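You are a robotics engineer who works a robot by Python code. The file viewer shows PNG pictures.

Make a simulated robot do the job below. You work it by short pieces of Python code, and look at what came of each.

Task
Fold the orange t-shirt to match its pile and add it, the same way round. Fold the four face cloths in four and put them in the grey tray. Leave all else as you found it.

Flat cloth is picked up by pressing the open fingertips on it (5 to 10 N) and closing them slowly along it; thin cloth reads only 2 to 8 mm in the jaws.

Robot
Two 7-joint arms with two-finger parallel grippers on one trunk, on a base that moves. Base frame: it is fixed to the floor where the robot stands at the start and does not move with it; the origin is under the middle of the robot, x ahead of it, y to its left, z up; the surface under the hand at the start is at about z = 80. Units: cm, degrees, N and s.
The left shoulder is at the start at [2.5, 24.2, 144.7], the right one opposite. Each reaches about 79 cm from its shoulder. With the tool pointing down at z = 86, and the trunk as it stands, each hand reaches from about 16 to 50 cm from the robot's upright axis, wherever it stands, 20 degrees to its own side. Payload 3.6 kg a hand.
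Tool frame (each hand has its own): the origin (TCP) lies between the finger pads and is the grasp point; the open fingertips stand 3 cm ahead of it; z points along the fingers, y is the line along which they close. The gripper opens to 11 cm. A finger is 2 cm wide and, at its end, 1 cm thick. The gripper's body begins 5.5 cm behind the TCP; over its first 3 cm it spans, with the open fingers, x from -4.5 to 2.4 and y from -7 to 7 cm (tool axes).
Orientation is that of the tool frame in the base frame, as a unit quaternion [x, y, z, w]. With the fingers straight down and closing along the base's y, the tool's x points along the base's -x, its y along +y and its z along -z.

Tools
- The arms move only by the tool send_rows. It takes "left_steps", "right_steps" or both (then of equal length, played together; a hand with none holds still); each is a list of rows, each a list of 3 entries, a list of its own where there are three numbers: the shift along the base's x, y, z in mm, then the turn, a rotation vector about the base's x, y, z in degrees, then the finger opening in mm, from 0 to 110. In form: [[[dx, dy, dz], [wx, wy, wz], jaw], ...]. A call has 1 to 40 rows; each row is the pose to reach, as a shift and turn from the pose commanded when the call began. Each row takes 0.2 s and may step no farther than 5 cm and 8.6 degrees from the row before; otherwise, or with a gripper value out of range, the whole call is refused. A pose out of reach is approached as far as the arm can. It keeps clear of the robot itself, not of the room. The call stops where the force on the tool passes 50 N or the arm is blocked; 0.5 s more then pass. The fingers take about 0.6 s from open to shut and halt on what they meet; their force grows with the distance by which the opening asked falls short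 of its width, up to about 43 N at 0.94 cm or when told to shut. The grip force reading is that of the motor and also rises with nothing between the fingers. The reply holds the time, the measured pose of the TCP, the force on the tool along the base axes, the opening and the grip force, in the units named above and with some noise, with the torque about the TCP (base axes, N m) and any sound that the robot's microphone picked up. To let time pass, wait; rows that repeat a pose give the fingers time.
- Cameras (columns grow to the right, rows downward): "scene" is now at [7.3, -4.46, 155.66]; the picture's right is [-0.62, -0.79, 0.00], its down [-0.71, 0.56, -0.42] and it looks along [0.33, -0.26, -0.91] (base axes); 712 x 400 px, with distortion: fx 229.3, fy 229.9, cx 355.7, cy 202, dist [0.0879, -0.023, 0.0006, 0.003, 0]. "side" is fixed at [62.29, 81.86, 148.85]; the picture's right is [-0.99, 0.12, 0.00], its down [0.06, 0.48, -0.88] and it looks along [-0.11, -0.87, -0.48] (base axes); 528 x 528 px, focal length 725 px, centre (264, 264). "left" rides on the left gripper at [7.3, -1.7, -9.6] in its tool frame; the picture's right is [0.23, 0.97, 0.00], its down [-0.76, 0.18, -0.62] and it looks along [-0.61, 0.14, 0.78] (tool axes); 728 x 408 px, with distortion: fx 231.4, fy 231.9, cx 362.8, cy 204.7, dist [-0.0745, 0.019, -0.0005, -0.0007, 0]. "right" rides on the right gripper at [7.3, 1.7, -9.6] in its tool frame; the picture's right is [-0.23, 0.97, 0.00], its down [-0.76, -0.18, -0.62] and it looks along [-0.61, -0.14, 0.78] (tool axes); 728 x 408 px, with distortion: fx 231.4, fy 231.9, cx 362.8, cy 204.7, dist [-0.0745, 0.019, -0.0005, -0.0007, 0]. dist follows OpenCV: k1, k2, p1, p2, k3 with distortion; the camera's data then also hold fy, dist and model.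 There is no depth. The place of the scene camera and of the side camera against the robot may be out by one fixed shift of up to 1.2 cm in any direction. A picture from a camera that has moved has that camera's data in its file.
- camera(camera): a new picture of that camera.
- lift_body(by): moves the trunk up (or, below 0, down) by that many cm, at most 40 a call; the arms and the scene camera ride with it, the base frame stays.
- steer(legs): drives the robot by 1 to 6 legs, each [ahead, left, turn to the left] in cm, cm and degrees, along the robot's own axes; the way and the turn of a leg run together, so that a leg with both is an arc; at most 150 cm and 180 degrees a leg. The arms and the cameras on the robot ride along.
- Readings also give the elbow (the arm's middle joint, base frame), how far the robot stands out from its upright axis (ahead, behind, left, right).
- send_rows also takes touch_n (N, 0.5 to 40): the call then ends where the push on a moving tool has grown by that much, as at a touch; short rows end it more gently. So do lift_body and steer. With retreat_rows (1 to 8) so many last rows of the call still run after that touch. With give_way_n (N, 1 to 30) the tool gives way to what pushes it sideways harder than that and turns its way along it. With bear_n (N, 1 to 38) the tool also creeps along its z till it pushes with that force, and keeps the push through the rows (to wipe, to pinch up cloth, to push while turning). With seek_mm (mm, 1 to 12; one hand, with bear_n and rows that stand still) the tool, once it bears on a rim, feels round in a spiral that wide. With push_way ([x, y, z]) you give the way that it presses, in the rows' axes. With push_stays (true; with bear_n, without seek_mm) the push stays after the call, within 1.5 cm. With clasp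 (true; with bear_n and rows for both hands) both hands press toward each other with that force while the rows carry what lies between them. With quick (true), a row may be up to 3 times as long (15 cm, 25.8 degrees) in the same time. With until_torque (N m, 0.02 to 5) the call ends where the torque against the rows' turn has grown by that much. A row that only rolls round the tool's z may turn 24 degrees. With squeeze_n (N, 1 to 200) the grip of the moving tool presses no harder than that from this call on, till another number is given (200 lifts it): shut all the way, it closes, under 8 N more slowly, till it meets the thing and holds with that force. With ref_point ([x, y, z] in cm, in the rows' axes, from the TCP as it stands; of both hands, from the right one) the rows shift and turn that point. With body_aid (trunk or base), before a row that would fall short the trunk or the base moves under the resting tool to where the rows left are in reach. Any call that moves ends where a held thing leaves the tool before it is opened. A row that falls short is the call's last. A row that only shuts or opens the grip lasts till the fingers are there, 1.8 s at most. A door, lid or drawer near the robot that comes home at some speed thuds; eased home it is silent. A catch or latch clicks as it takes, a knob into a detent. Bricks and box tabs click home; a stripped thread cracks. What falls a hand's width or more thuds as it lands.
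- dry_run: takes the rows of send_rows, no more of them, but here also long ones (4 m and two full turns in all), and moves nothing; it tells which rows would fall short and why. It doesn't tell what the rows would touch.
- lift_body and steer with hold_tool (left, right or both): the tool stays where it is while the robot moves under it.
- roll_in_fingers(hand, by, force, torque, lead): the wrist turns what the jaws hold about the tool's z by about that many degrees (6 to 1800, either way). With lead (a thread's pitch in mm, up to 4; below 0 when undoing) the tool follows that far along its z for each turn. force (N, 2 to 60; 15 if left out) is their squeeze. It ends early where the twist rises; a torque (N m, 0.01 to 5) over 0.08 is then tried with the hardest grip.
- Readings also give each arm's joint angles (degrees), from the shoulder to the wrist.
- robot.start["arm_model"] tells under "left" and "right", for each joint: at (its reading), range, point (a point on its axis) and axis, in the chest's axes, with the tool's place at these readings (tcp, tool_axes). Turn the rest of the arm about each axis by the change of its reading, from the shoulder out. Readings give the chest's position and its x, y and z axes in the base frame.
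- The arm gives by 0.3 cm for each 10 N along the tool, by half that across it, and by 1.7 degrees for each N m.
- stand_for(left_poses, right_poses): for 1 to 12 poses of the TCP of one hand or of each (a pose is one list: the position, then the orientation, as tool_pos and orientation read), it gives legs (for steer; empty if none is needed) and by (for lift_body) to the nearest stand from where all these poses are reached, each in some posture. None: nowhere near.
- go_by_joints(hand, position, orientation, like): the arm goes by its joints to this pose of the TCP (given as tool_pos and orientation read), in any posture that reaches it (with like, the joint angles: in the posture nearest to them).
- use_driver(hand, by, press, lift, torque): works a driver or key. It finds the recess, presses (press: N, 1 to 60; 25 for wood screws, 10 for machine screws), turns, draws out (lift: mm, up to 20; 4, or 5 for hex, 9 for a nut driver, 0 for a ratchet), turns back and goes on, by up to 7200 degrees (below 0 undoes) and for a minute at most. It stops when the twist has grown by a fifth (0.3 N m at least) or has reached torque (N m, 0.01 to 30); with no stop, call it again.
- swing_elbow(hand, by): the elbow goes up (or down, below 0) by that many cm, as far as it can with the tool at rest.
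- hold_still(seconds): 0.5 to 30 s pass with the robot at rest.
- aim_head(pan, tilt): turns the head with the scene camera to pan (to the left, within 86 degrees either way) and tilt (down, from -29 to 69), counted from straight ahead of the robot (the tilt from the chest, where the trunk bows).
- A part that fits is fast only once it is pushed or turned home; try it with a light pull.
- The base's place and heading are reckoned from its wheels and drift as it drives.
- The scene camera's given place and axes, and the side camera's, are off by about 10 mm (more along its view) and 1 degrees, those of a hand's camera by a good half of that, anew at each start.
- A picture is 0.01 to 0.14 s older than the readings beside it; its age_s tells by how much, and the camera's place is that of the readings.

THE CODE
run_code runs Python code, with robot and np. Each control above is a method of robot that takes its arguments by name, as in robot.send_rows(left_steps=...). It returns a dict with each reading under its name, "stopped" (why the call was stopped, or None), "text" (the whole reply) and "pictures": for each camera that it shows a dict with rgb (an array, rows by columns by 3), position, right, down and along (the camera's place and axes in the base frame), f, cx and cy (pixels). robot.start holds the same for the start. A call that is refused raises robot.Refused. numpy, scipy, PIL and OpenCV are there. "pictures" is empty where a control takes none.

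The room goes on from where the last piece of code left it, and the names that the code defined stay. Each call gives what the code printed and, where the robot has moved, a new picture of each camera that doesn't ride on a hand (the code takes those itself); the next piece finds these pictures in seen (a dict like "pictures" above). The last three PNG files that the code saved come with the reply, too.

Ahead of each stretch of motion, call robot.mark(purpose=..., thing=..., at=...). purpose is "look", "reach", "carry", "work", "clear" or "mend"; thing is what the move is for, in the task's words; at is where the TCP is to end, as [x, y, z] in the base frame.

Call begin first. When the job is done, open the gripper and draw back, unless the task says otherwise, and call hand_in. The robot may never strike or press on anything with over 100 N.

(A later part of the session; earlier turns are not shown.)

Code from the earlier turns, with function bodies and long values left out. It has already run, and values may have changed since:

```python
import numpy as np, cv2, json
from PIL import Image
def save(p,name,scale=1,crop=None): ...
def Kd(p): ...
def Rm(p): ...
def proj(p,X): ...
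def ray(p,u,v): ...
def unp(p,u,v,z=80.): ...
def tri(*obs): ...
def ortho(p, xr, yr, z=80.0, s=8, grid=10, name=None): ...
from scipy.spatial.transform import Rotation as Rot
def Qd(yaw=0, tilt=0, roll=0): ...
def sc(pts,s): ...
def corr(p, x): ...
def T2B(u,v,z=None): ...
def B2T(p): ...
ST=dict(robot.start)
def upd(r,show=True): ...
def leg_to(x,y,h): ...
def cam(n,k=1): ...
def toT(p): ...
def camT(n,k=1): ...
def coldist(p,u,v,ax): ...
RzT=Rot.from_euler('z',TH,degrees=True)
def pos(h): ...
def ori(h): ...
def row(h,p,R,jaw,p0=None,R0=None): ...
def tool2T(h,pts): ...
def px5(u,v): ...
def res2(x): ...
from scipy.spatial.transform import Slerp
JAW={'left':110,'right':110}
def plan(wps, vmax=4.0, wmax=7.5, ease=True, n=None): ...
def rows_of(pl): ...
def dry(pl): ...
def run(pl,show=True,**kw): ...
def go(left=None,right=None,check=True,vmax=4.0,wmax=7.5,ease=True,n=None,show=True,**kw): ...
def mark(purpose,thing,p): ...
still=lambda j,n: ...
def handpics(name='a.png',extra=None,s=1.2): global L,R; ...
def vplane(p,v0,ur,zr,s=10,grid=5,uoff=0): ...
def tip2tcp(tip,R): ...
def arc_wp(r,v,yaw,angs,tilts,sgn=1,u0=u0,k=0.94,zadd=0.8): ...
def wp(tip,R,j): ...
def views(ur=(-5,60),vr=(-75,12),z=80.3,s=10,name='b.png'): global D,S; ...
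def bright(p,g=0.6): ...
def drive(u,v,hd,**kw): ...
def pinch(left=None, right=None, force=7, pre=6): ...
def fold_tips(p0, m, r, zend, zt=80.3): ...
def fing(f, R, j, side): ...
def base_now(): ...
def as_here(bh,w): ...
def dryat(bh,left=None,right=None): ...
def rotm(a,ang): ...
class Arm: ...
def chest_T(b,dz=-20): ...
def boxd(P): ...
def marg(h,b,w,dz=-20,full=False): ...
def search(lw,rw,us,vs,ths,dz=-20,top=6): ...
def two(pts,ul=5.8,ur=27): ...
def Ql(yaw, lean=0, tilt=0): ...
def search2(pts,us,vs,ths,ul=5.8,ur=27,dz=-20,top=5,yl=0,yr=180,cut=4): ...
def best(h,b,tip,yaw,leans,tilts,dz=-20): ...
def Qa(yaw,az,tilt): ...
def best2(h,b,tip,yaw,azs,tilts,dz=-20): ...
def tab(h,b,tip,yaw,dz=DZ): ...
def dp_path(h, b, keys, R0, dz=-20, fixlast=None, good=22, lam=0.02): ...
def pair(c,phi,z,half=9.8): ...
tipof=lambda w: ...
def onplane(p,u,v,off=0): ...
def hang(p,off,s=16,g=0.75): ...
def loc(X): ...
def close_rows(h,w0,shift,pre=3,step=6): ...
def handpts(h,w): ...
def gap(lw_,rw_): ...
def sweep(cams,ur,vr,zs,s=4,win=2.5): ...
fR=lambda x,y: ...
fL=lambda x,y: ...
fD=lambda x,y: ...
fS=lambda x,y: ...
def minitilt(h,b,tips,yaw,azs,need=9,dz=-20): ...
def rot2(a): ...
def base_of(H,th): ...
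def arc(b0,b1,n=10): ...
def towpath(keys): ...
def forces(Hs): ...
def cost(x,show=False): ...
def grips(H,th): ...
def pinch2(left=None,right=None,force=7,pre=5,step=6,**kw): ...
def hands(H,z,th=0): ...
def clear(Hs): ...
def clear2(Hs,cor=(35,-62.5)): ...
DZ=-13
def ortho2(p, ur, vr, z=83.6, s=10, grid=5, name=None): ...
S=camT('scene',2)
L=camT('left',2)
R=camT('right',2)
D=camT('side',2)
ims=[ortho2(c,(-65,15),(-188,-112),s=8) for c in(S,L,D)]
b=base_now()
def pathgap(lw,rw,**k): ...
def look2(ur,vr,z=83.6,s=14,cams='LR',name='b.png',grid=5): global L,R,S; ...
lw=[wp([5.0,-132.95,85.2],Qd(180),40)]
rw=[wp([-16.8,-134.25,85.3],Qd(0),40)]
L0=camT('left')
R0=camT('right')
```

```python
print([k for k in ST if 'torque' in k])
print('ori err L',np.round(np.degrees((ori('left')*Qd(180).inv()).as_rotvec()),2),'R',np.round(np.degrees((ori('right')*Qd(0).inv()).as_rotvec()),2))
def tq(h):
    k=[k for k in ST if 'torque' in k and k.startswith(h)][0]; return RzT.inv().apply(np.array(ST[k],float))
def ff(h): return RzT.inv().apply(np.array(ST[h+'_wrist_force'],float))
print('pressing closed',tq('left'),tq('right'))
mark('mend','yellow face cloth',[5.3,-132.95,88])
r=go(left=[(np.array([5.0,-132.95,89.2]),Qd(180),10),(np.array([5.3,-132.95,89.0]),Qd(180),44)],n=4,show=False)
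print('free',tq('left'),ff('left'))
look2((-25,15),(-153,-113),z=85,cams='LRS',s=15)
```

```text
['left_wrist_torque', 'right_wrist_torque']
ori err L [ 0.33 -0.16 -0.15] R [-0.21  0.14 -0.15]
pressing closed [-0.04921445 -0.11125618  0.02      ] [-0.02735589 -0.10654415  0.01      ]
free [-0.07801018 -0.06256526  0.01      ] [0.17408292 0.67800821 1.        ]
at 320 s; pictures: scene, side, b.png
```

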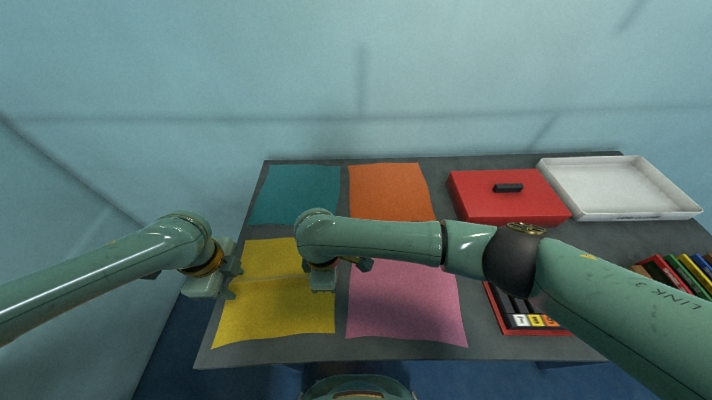

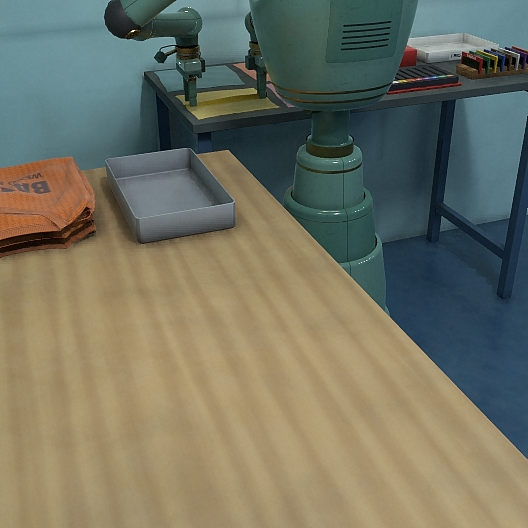

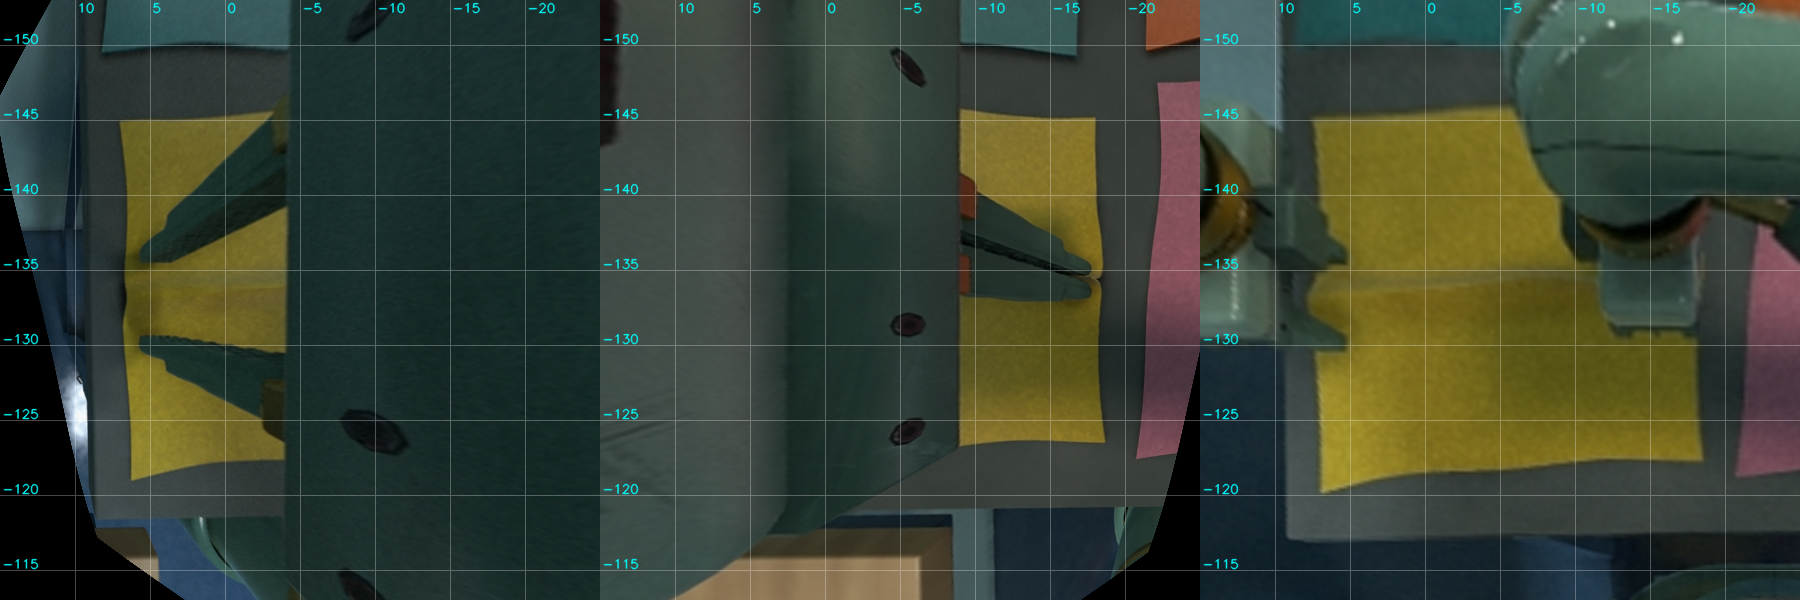

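```python
t_free=tq('left')
z0=[0,0,0]
r=upd(robot.send_rows(left_steps=[[[0,0,-4],z0,44.],[[0,0,-7],z0,44.]]+[[[0,0,-7],z0,44.]]*4,bear_n=9,push_stays=True),False)
print('press',np.round(tq('left')-t_free,3),ff('left'),pos('left'),np.round(np.degrees((ori('left')*Qd(180).inv()).as_rotvec()),2))
def fine_rows(w0,shift=(0,0,0),step=3.5):
    js=list(np.arange(w0-step,9,-step))+[0]; rows=[]
    for i,j in enumerate(js):
        jn=js[min(i+1,len(js)-1)]; f=min(1,(w0-0.5*(j+jn))/(w0-4)); d=RzT.apply(np.array(shift,float)*f)*10
        rows.append([[float(d[0])+0.02*(i+1),float(d[1]),float(d[2])],[0,0,0],float(j)])
    return rows+[rows[-1]]*2
r=upd(robot.send_rows(left_steps=[[z0,z0,44.]]+fine_rows(44),bear_n=9)); JAW['left']=0
handpics('a.png')
```

```text
press [ 0.172 -0.096 -0.02 ] [ 1.92800317  1.87957543 10.4       ] [   5.3852901  -132.97073776   87.99      ] [ 0.16  0.33 -0.15]
t 326.4 stopped None
  left T [   5.35 -132.95   87.98] F [-0.4, 1.8, 9.9] w 0.23 g 43.6 elb [  24.9 -112.9  114.2] q [29.0, 54.3, -58.2, 110.2, 78.8, -94.9, -12.6]
  right T [ -16.79 -134.26   88.15] F [0.8, 0.2, 6.0] w 0.25 g 16.1 elb [ -44.5 -127.5  112. ] q [53.9, 0.5, -88.7, 79.3, 82.3, -101.1, 22.5]
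  base [25.01, -96.07, -75.2] [-23.4 -99.3] chest [25.6, -97.8, 131.82] [0.2558, -0.9652, -0.0551] out [41.0, 33.0, 56.0, 30.0]
   {'left_mean force': [-0.23, 2.07, 8.75], 'right_mean force': [0.84, 0.29, 5.87], "left joints allow a turn about the tool's z of": [160.0, -190.0]}
at 326 s; pictures: scene, side, a.png
```

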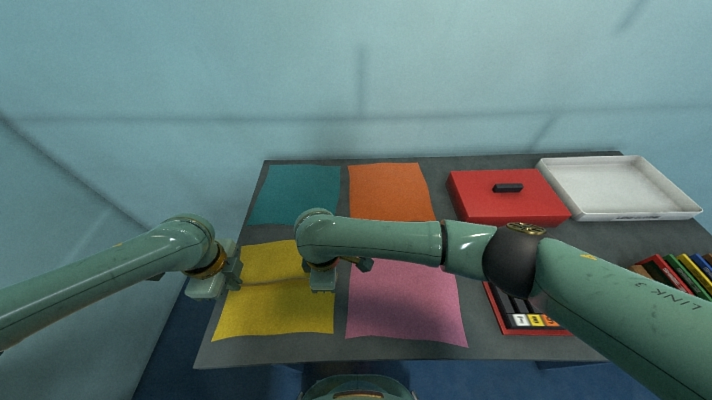

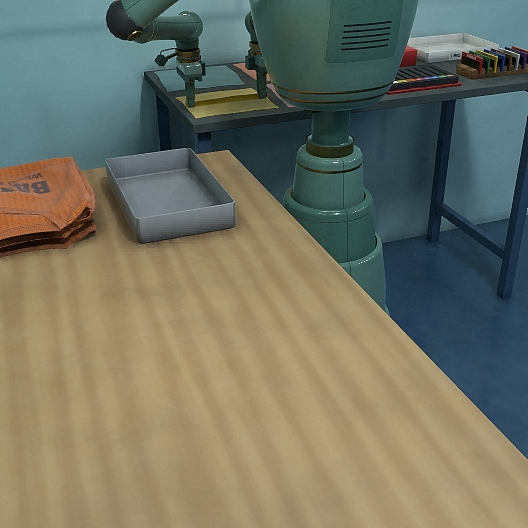

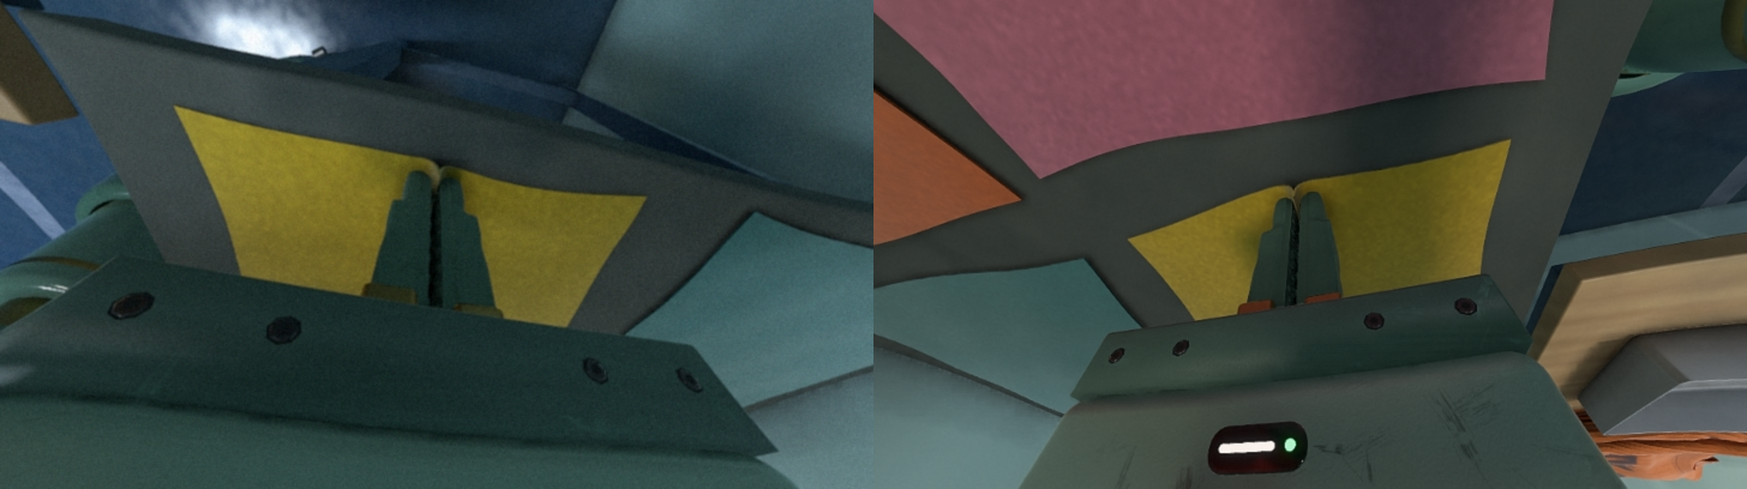

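```python
ZT=85.0
def halffold(dv_apex,dv_land,spread=0.25,square=0.5,show=True):
    tl=tipof((pos('left'),ori('left'),0)); tr=tipof((pos('right'),ori('right'),0)); sk=(tl[1]-tr[1])/2*square
    d=np.sign(dv_land-dv_apex); Ld=abs(dv_land-dv_apex)
    prof=[(dv_apex*0.3,5.0),(dv_apex*0.9,10.5),(dv_apex+d*0.06*Ld,12.2),(dv_apex+d*0.3*Ld,10.0),(dv_apex+d*0.65*Ld,5.5),(dv_land,1.0)]
    lw=[wp([tl[0]+spread*min(1,(i+1)/2),tl[1]+dv-sk*min(1,(i+1)/3),tl[2]+h],Qd(180),0) for i,(dv,h) in enumerate(prof)]
    rw=[wp([tr[0]-spread*min(1,(i+1)/2),tr[1]+dv+sk*min(1,(i+1)/3),tr[2]+h],Qd(0),0) for i,(dv,h) in enumerate(prof)]
    return lw,rw
lw,rw=halffold(2.0,-10.8)
mark('work','yellow face cloth',list(lw[-1][0]))
r=go(left=lw[:3],right=rw[:3],vmax=3.0,show=False)
L0=camT('left'); R0=camT('right'); D0=camT('side')
r=go(left=lw[3:],right=rw[3:],vmax=2.8)
look2((-25,15),(-153,-113),z=85.2,cams='LRS',s=15)
handpics('a.png',extra=[L0,R0])
save(D0,'c.png',6,crop=(130,20,330,140))
```

```text
t 331.5 stopped None
  left T [   5.62 -144.12   89.06] F [-4.4, -0.5, 1.7] w 0.23 g 43.0 elb [  20.2 -119.6  113.3] q [41.7, 42.0, -56.3, 86.7, 85.4, -99.4, -23.9]
  right T [ -17.04 -144.69   89.28] F [3.6, 1.1, 0.8] w 0.25 g 16.6 elb [ -40.4 -129.   115.1] q [59.5, -7.2, -81.3, 52.7, 84.7, -95.4, -0.5]
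  base [25.01, -96.07, -75.2] [-23.4 -99.3] chest [25.66, -97.92, 131.81] [0.2557, -0.9651, -0.056] out [51.0, 33.0, 51.0, 30.0]
   {"left joints allow a turn about the tool's z of": [150.0, -200.0], "right joints allow a turn about the tool's z of": [170.0, -170.0]}
at 332 s; pictures: scene, side, b.png, a.png, c.png
```

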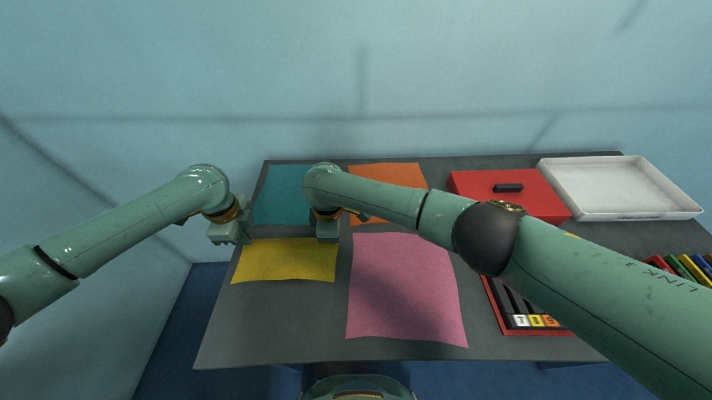

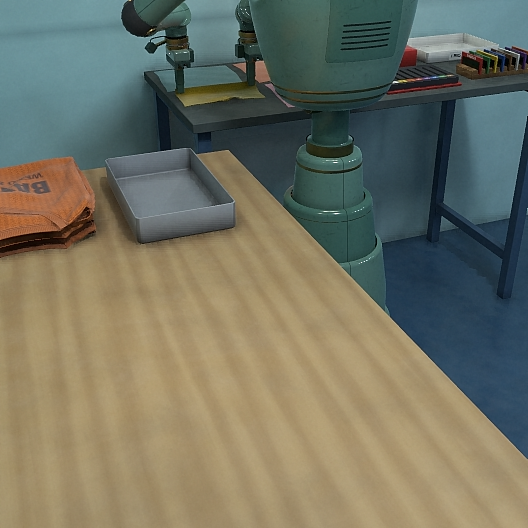

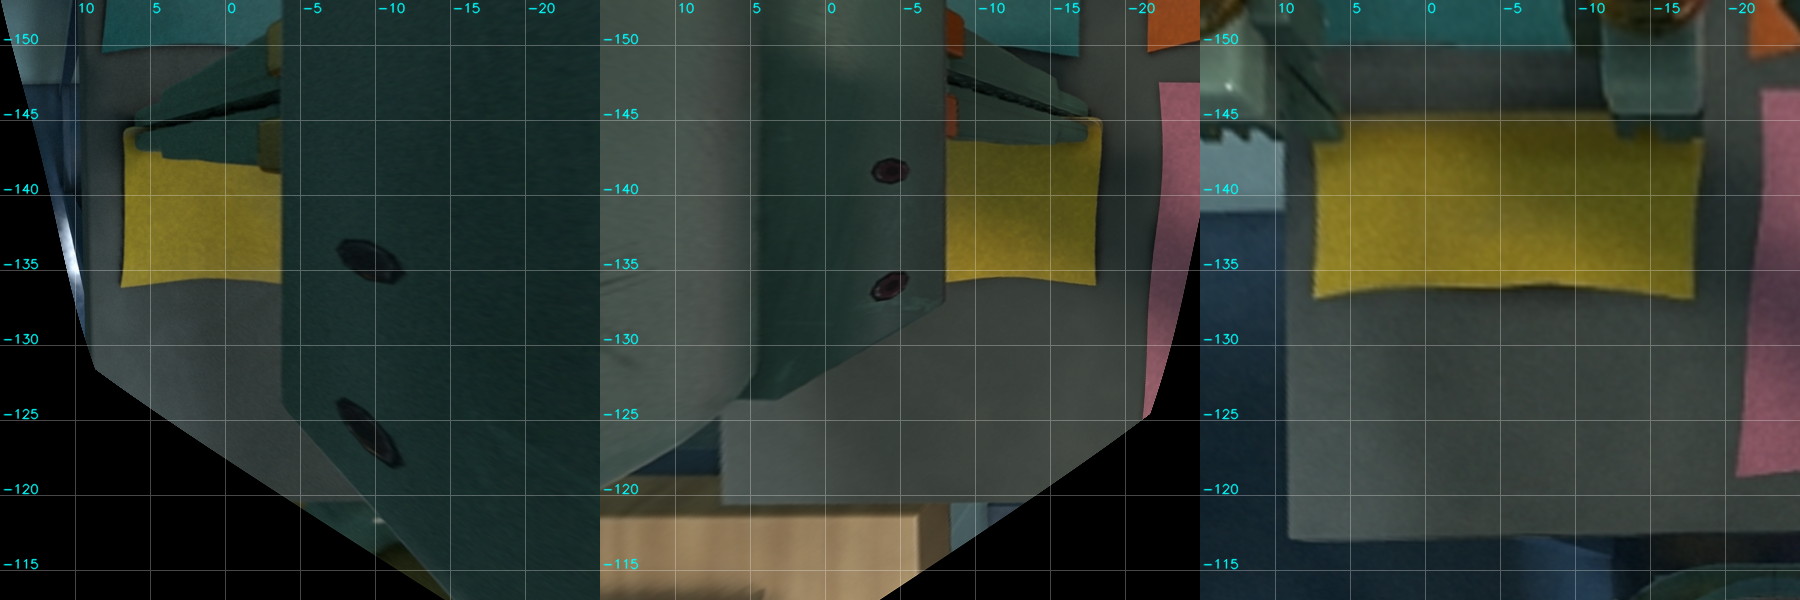

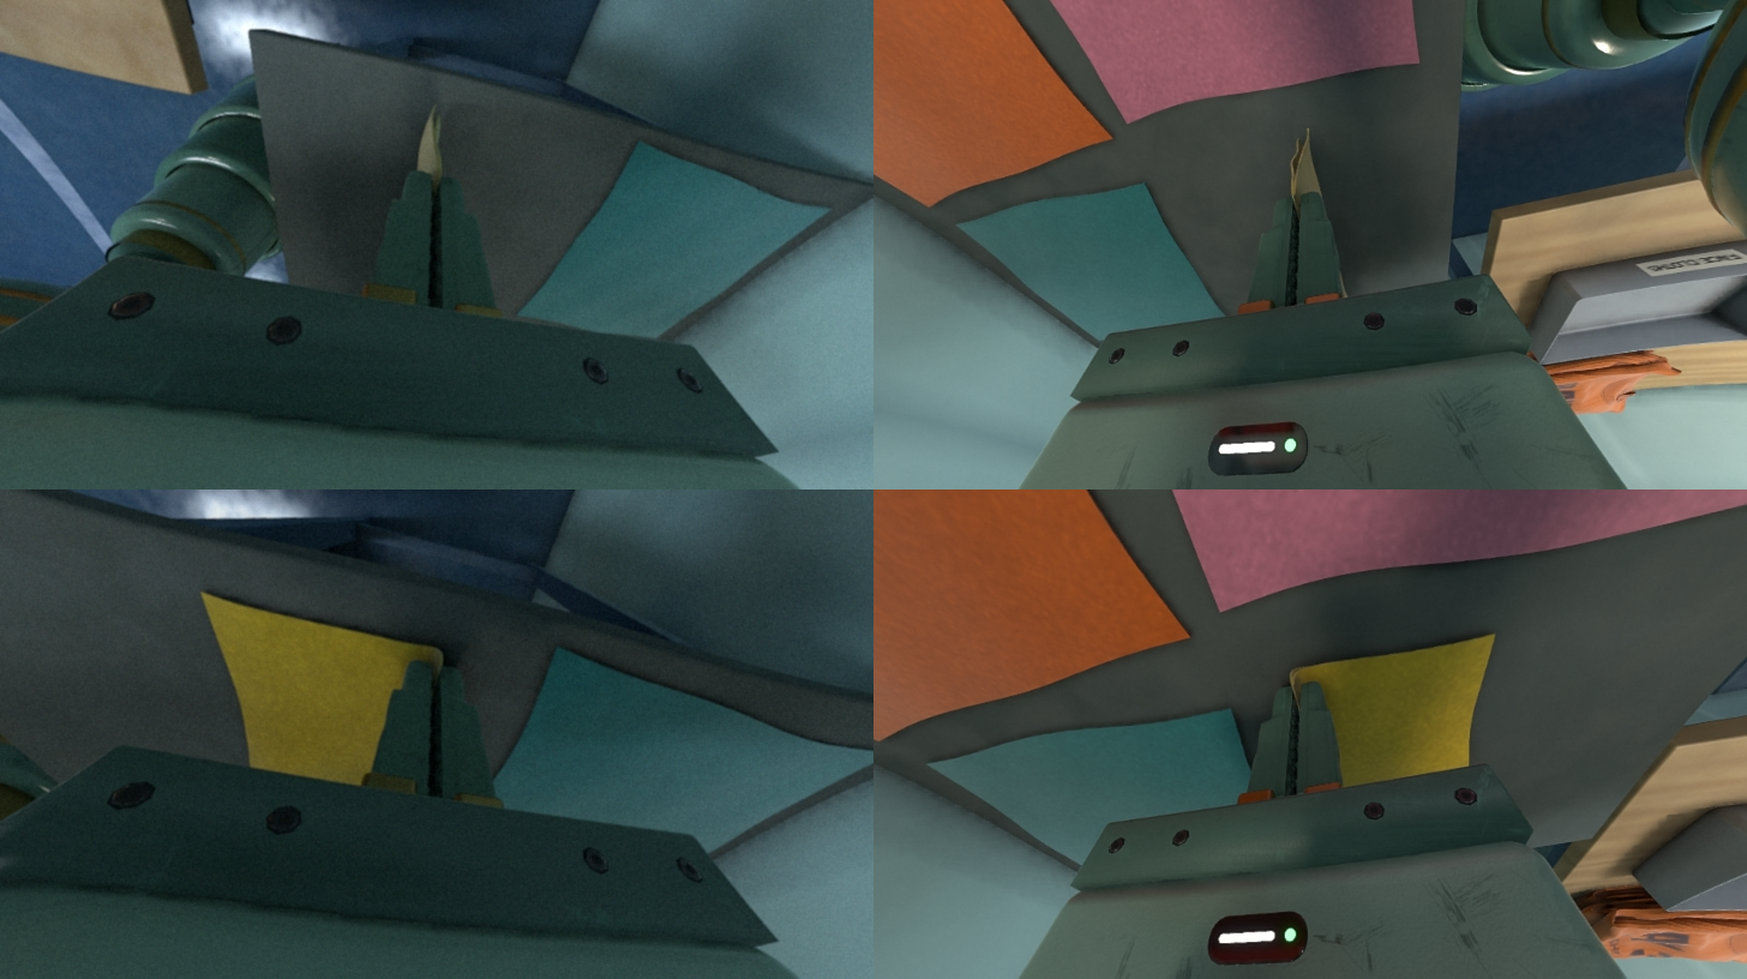

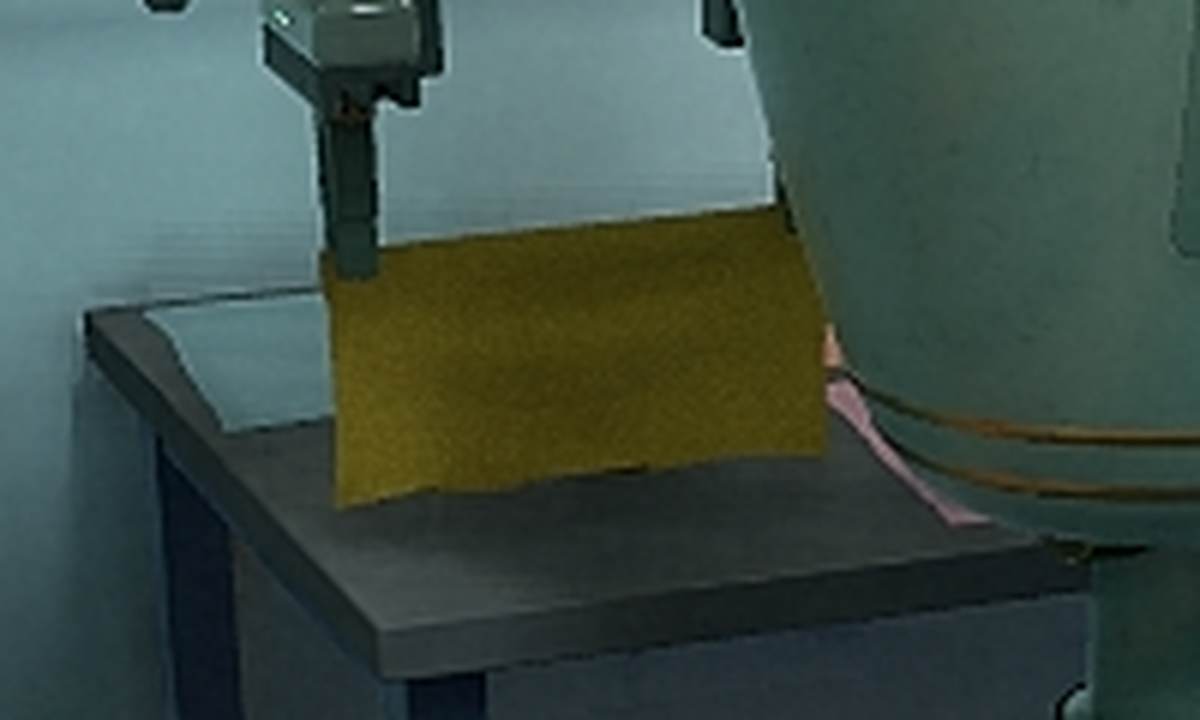

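```python
b=base_now()
def cfg(c,tn,tf,far='left',hd=-90,half=4.7,z=85.0,j=0,lean=0):
    # c: crest centre (u,v); hd: heading of the 'forward' direction along the crest
    f=np.array([np.cos(np.radians(hd)),np.sin(np.radians(hd))]); Rz=Rot.from_euler('z',hd,degrees=True)*Rot.from_euler('x',lean,degrees=True)
    wn=wp(np.r_[np.array(c)-f*half,z+abs(np.sin(np.radians(tn)))],Rz*Qd(0,tn,0),j); wf=wp(np.r_[np.array(c)+f*half,z+abs(np.sin(np.radians(tf)))],Rz*Qd(0,tf,180),j)
    return (wf,wn) if far=='left' else (wn,wf)
for bb in(tuple(b),(b[0],b[1],-80),(b[0],b[1],-72)):
  for far in('left','right'):
    for tn,tf in((15,-15),(25,-5),(35,5),(5,-25)):
        o=[]
        for z in(85,97):
            l,r_=cfg((-5.8,-140.1),tn,tf,far,z=z); o+=[round(marg('left',bb,l,DZ)),round(marg('right',bb,r_,DZ))]
        print(np.round(bb),far,tn,tf,o,round(gap(l,r_),1))
```

```text
[-23. -99. -90.] left 15 -15 [26, 2, 41, 5] 5.8
[-23. -99. -90.] left 25 -5 [40, 3, 51, 4] 5.7
[-23. -99. -90.] left 35 5 [53, 4, 41, 4] 5.6
[-23. -99. -90.] left 5 -25 [11, 0, 29, 4] 5.7
[-23. -99. -90.] right 15 -15 [28, -30, 13, -16] 5.8
[-23. -99. -90.] right 25 -5 [25, -19, 7, -5] 5.7
[-23. -99. -90.] right 35 5 [23, -9, 4, -3] 5.6
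[-23. -99. -90.] right 5 -25 [34, -42, 20, -27] 5.7
[-23. -99. -80.] left 15 -15 [11, 13, 28, 15] 5.8
[-23. -99. -80.] left 25 -5 [26, 13, 43, 14] 5.7
[-23. -99. -80.] left 35 5 [39, 12, 48, 12] 5.6
[-23. -99. -80.] left 5 -25 [-4, 12, 13, 16] 5.7
[-23. -99. -80.] right 15 -15 [36, -16, 21, -1] 5.8
[-23. -99. -80.] right 25 -5 [31, -6, 15, 9] 5.7
[-23. -99. -80.] right 35 5 [29, 4, 11, 13] 5.6
[-23. -99. -80.] right 5 -25 [43, -28, 29, -13] 5.7
[-23. -99. -72.] left 15 -15 [-2, 22, 15, 23] 5.8
[-23. -99. -72.] left 25 -5 [14, 20, 30, 17] 5.7
[-23. -99. -72.] left 35 5 [27, 19, 37, 14] 5.6
[-23. -99. -72.] left 5 -25 [-17, 22, -1, 25] 5.7
[-23. -99. -72.] right 15 -15 [43, -4, 28, 12] 5.8
[-23. -99. -72.] right 25 -5 [37, 7, 22, 23] 5.7
[-23. -99. -72.] right 35 5 [34, 16, 17, 25] 5.6
[-23. -99. -72.] right 5 -25 [44, -16, 36, 1] 5.7
at 332 s; pictures: none, as the robot has not moved
```

```python
def to_fold2(c,tn=20,tf=0,j=40,zs=(92,),half=4.7):
    pl_,pr_=pos('left'),pos('right'); l1,r1=cfg(c,tn,tf,z=zs[0],j=j,half=half)
    lw=[(pl_+[0,-0.8,3.5],ori('left'),28),(0.5*(pl_+l1[0])+[2,-1,5],Slerp([0,1],Rot.concatenate([ori('left'),l1[1]]))(0.5),34),l1]
    rw=[(pr_+[0,-0.8,3.5],ori('right'),28),(0.5*(pr_+r1[0])+[-2,3,5],Slerp([0,1],Rot.concatenate([ori('right'),r1[1]]))(0.5),34),r1]
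    for z in zs[1:]:
        l,r_=cfg(c,tn,tf,z=z,j=j,half=half); lw.append(l); rw.append(r_)
    return lw,rw
for cu in(-5.8,-8):
  for tn,tf in((20,0),(25,5),(28,0)):
    lw,rw=to_fold2((cu,-140.1),tn,tf,zs=(92,85,97))
    print(cu,tn,tf,pathgap(lw,rw),dry(plan({'left':lw,'right':rw}))[:230])
```

```text
-5.8 20 0 3.6 every row is in reach
-5.8 25 5 3.6 every row is in reach
-5.8 28 0 5.0 every row is in reach
-8 20 0 3.6 every row is in reach
-8 25 5 3.6 every row is in reach
-8 28 0 5.0 every row is in reach
at 332 s; pictures: scene, side
```

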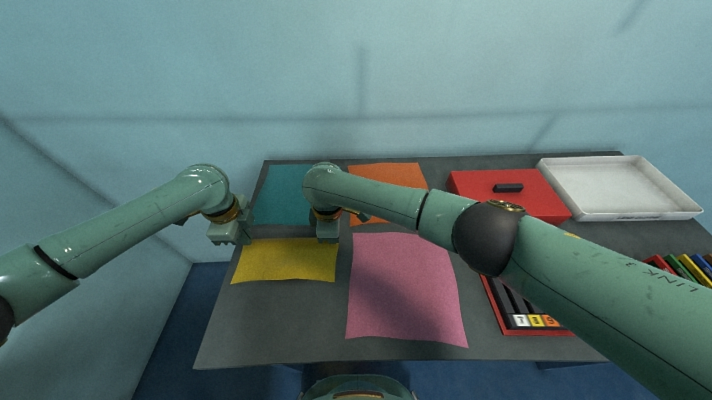

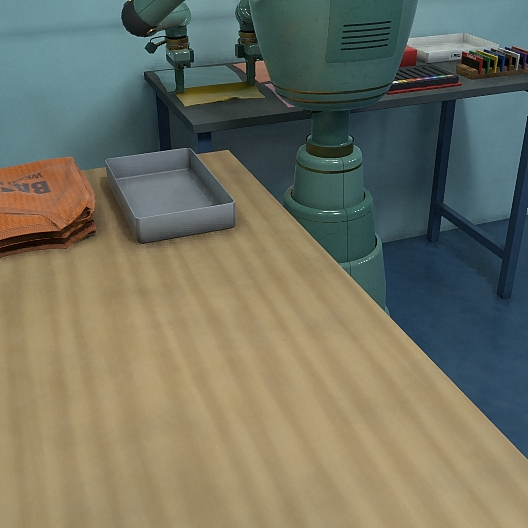

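```python
def release(dv=(0,-0.5,0.2),j=24,hands=('left','right')):
    return go(**{h:[(pos(h)+np.array(dv),ori(h),j)] for h in hands},n=3,ease=False,show=False)
mark('clear','yellow face cloth',[5.6,-145,93])
r=release()
lw,rw=to_fold2((-5.8,-140.1),22,0,zs=(92,))
mark('reach','yellow face cloth',[-5.8,-144.8,88.2])
r=go(left=lw,right=rw,vmax=4)
look2((-25,15),(-153,-123),z=85.2,cams='LRS',s=15)
handpics('a.png')
```

```text
t 336.4 stopped None
  left T [  -5.87 -144.78   94.94] F [0.4, 0.8, 1.6] w 4.03 g 0.1 elb [  14.7 -124.4  113.4] q [49.7, 30.3, -60.2, 92.0, 92.3, -116.1, -91.5]
  right T [  -5.79 -134.27   95.14] F [-0.8, 0.0, 0.2] w 3.86 g 0.1 elb [ -34.7 -125.6  113.7] q [54.1, -18.2, -89.1, 73.8, 65.6, -112.8, 127.5]
  base [25.01, -96.07, -75.2] [-23.4 -99.3] chest [25.66, -97.91, 131.84] [0.2558, -0.9651, -0.0558] out [56.0, 33.0, 45.0, 31.0]
   {"left joints allow a turn about the tool's z of": [80.0, -260.0], "right joints allow a turn about the tool's z of": [30.0, -300.0]}
at 336 s; pictures: scene, side, b.png, a.png
```

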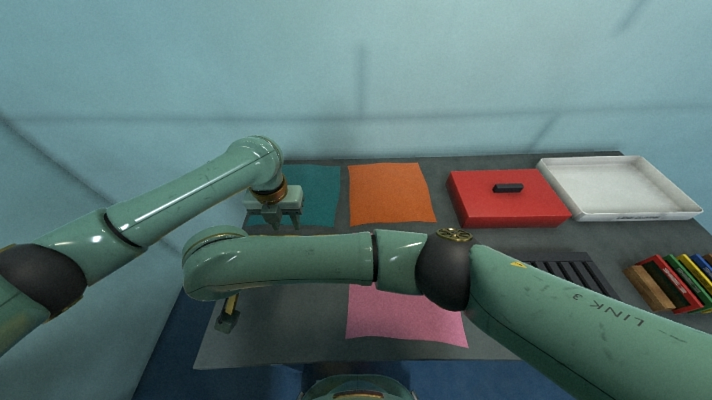

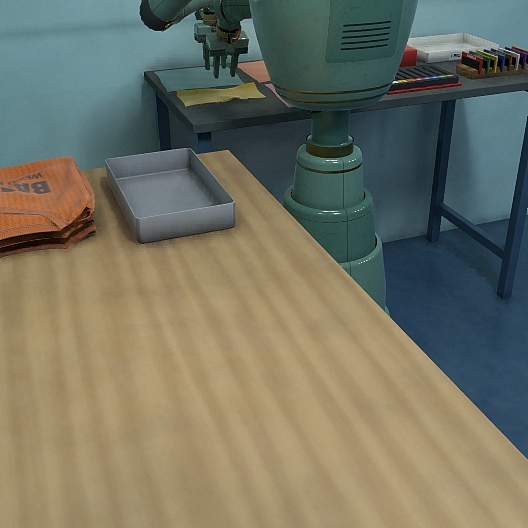

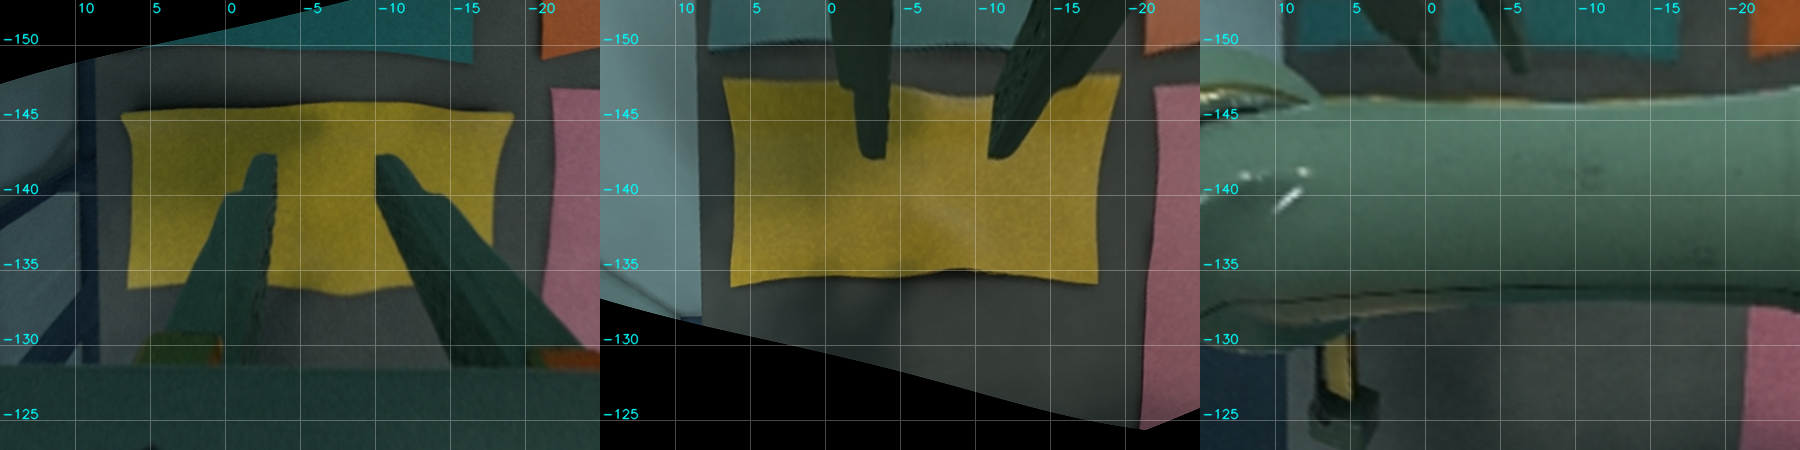

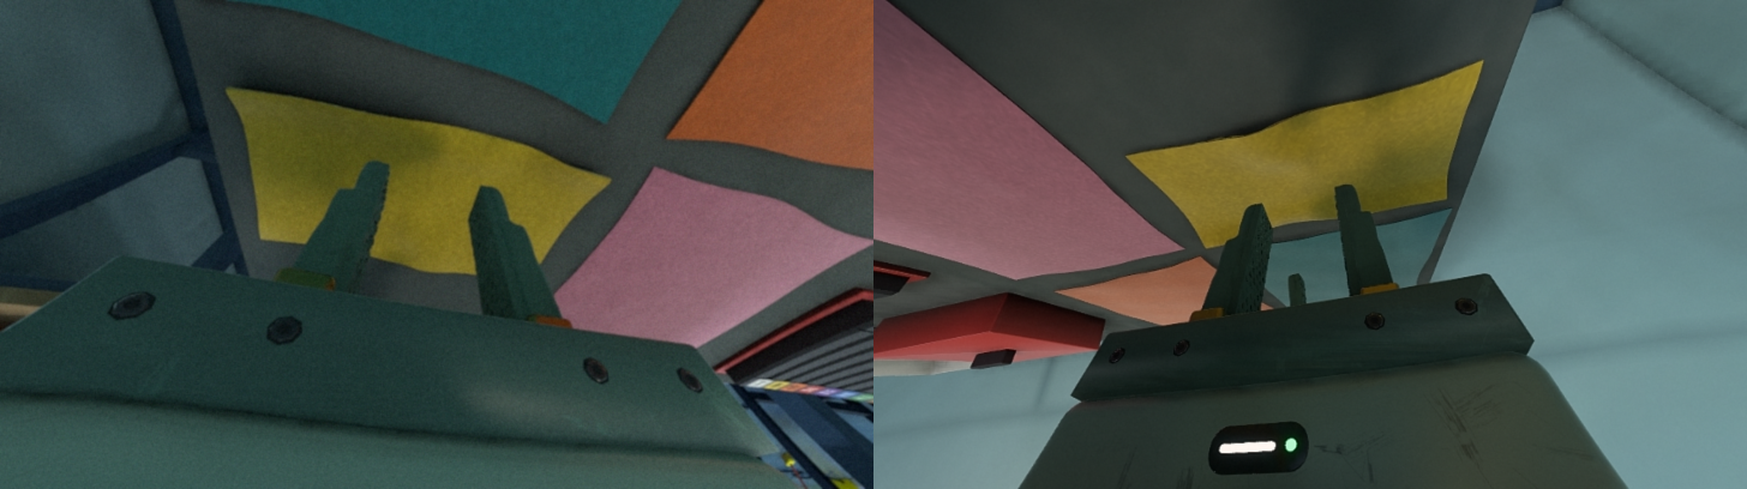

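```python
def level_pinch(hands,w0,force=9.5,shifts=None,drop=0.5,verbose=True):
    # hands start about 'drop' cm above touch, jaws at w0
    z0=[0,0,0]; f0={h:ff(h) for h in hands}; t0_={h:tq(h) for h in hands}
    kw=dict(bear_n=force,push_way=[0,0,-1])
    r=upd(robot.send_rows(**{h+'_steps':[[[0,0,-drop*6],z0,float(w0)]]+[[[0,0,-drop*10],z0,float(w0)]]*4 for h in hands},push_stays=True,**kw),False)
    rows={}
    for h in hands:
        F=ff(h)-f0[h]; M=tq(h)-t0_[h]; R_=ori(h); y=R_.apply([0,1,0]); ax=np.cross(y,[0,0,1.]); ax/=np.linalg.norm(ax)
        Mt=M-np.cross(R_.apply([0,0,0.03]),F); off=float(Mt@ax)/max(F[2],1)*100/(w0/20+0.5)   # +1: all on the +y finger
        corr_=float(np.clip(off,-1,1)*0.45) if abs(off)>0.45 else 0.0
        if verbose: print(h,'Fz',round(F[2],1),'share',round(off,2),'turn',round(corr_,2),'z',round(pos(h)[2],2))
        w=[float(a) for a in RzT.apply(ax*corr_)]
        rr=fine_rows(w0,(0,0,0) if not shifts else shifts[h])
        rows[h+'_steps']=[[[0,0,0],w,float(w0)]]*2+[[a,w,j] for a,_,j in rr]
    r=upd(robot.send_rows(**rows,**kw),False)
    for h in hands: JAW[h]=0
    print('stopped',r.get('stopped'),[(h,ST[h+'_grip_width'],ST[h+'_grip_force']) for h in hands],'t',ST['time_s'])
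    return r
l1,r1=cfg((-5.9,-140.4),22,0,z=85.9,j=40,half=4.55)
r=go(left=[l1],right=[r1],vmax=3,show=False)
L0=camT('left'); R0=camT('right')
r=level_pinch(('left','right'),40)
handpics('a.png',extra=[L0,R0])
```

```text
left Fz 3.1 share -0.09 turn 0.0 z 87.97
right Fz 8.4 share -0.08 turn 0.0 z 88.32
stopped None [('left', 0.85, 19.8), ('right', 0.25, 13.2)] t 347.6
at 348 s; pictures: scene, side, a.png
```

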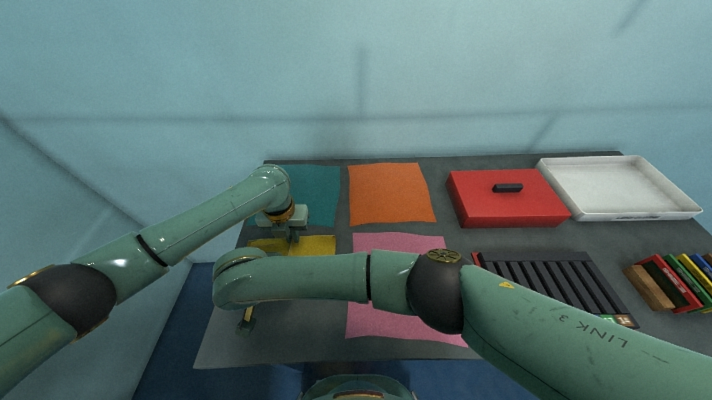

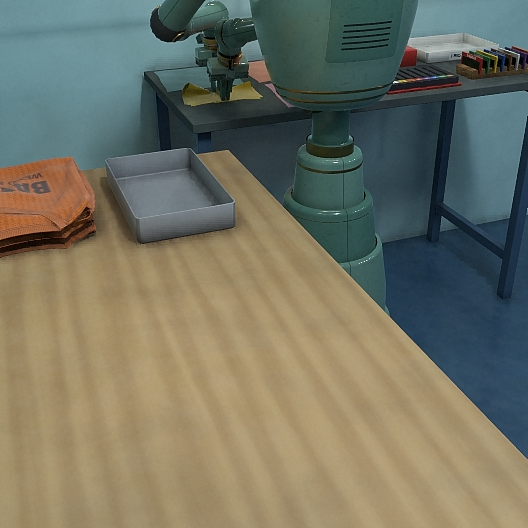

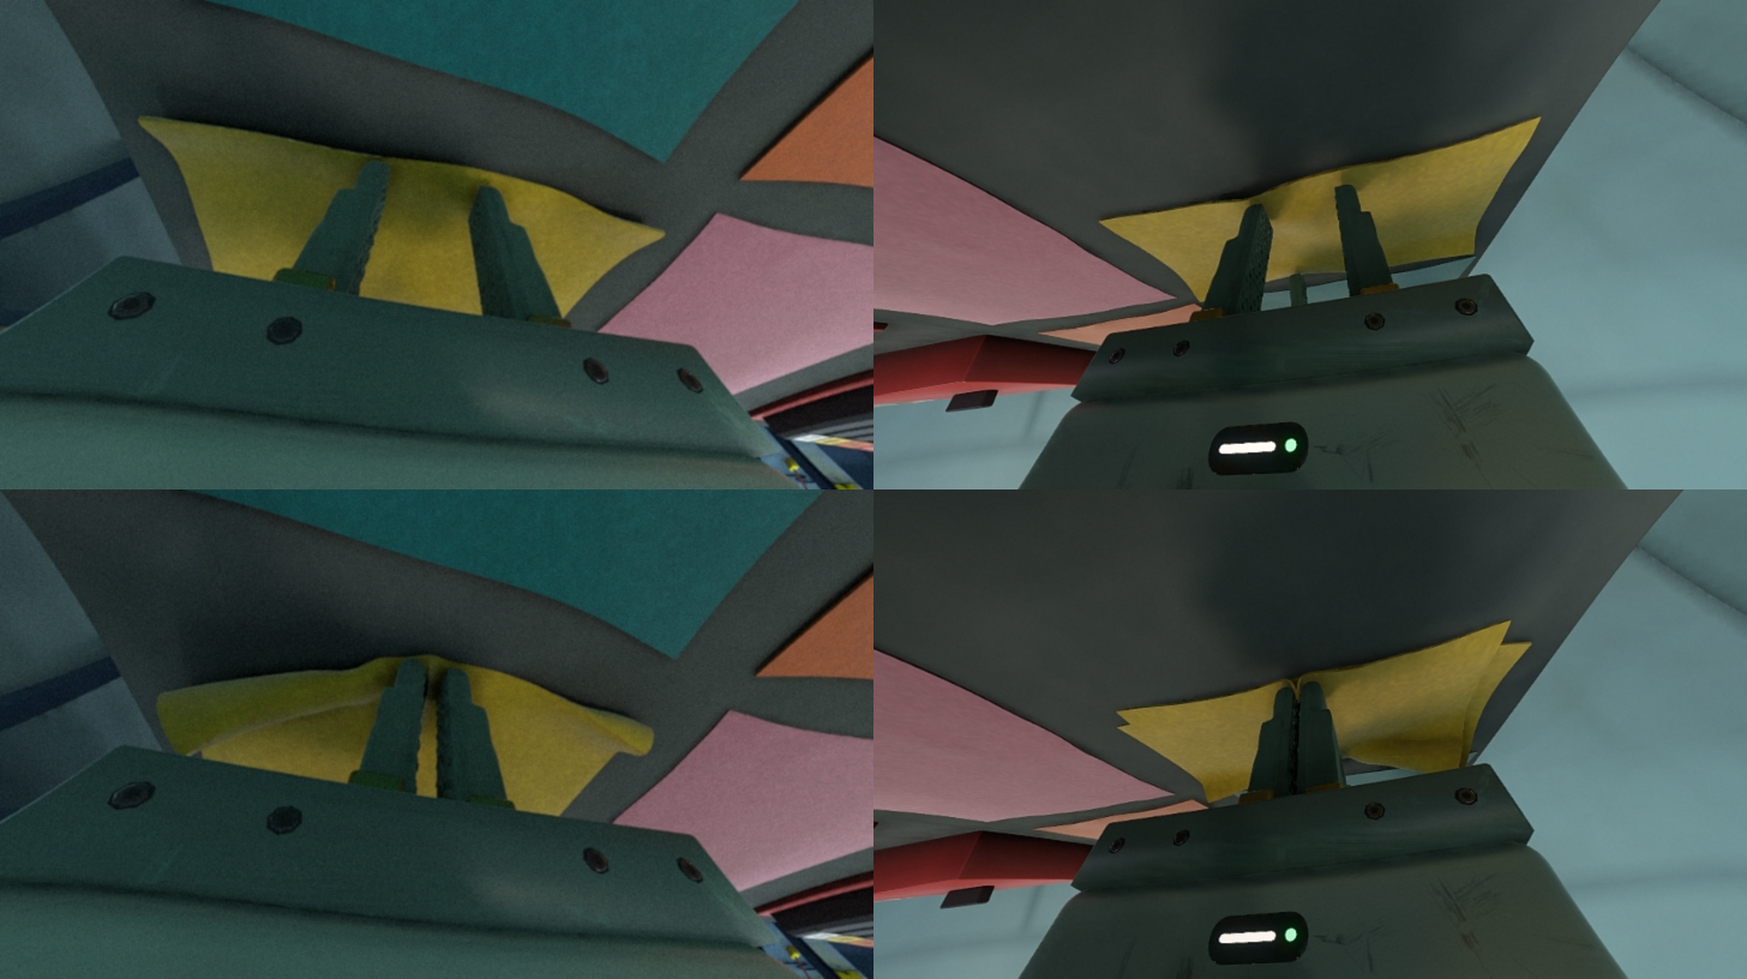

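```python
look2((-25,15),(-153,-123),z=85.2,cams='LRS',s=15)
D=camT('side',4); save(D,'c.png',10,crop=(160,50,290,120))
a=Image.fromarray(L['rgb'][100:300,110:570]).resize((1380,600),Image.LANCZOS)
b_=Image.fromarray(R['rgb'][90:290,150:610]).resize((1380,600),Image.LANCZOS)
Image.fromarray(np.vstack([np.array(a),np.array(b_)])).save('a.png')
print(pos('left'),pos('right'),ff('left'),ff('right'))
```

```text
[  -5.87919564 -144.9559103    87.96      ] [  -5.84804773 -134.70149517   88.35      ] [-0.22774878  2.32983486 10.        ] [ 0.11387439 -1.16491743  7.9       ]
at 348 s; pictures: b.png, c.png, a.png
```

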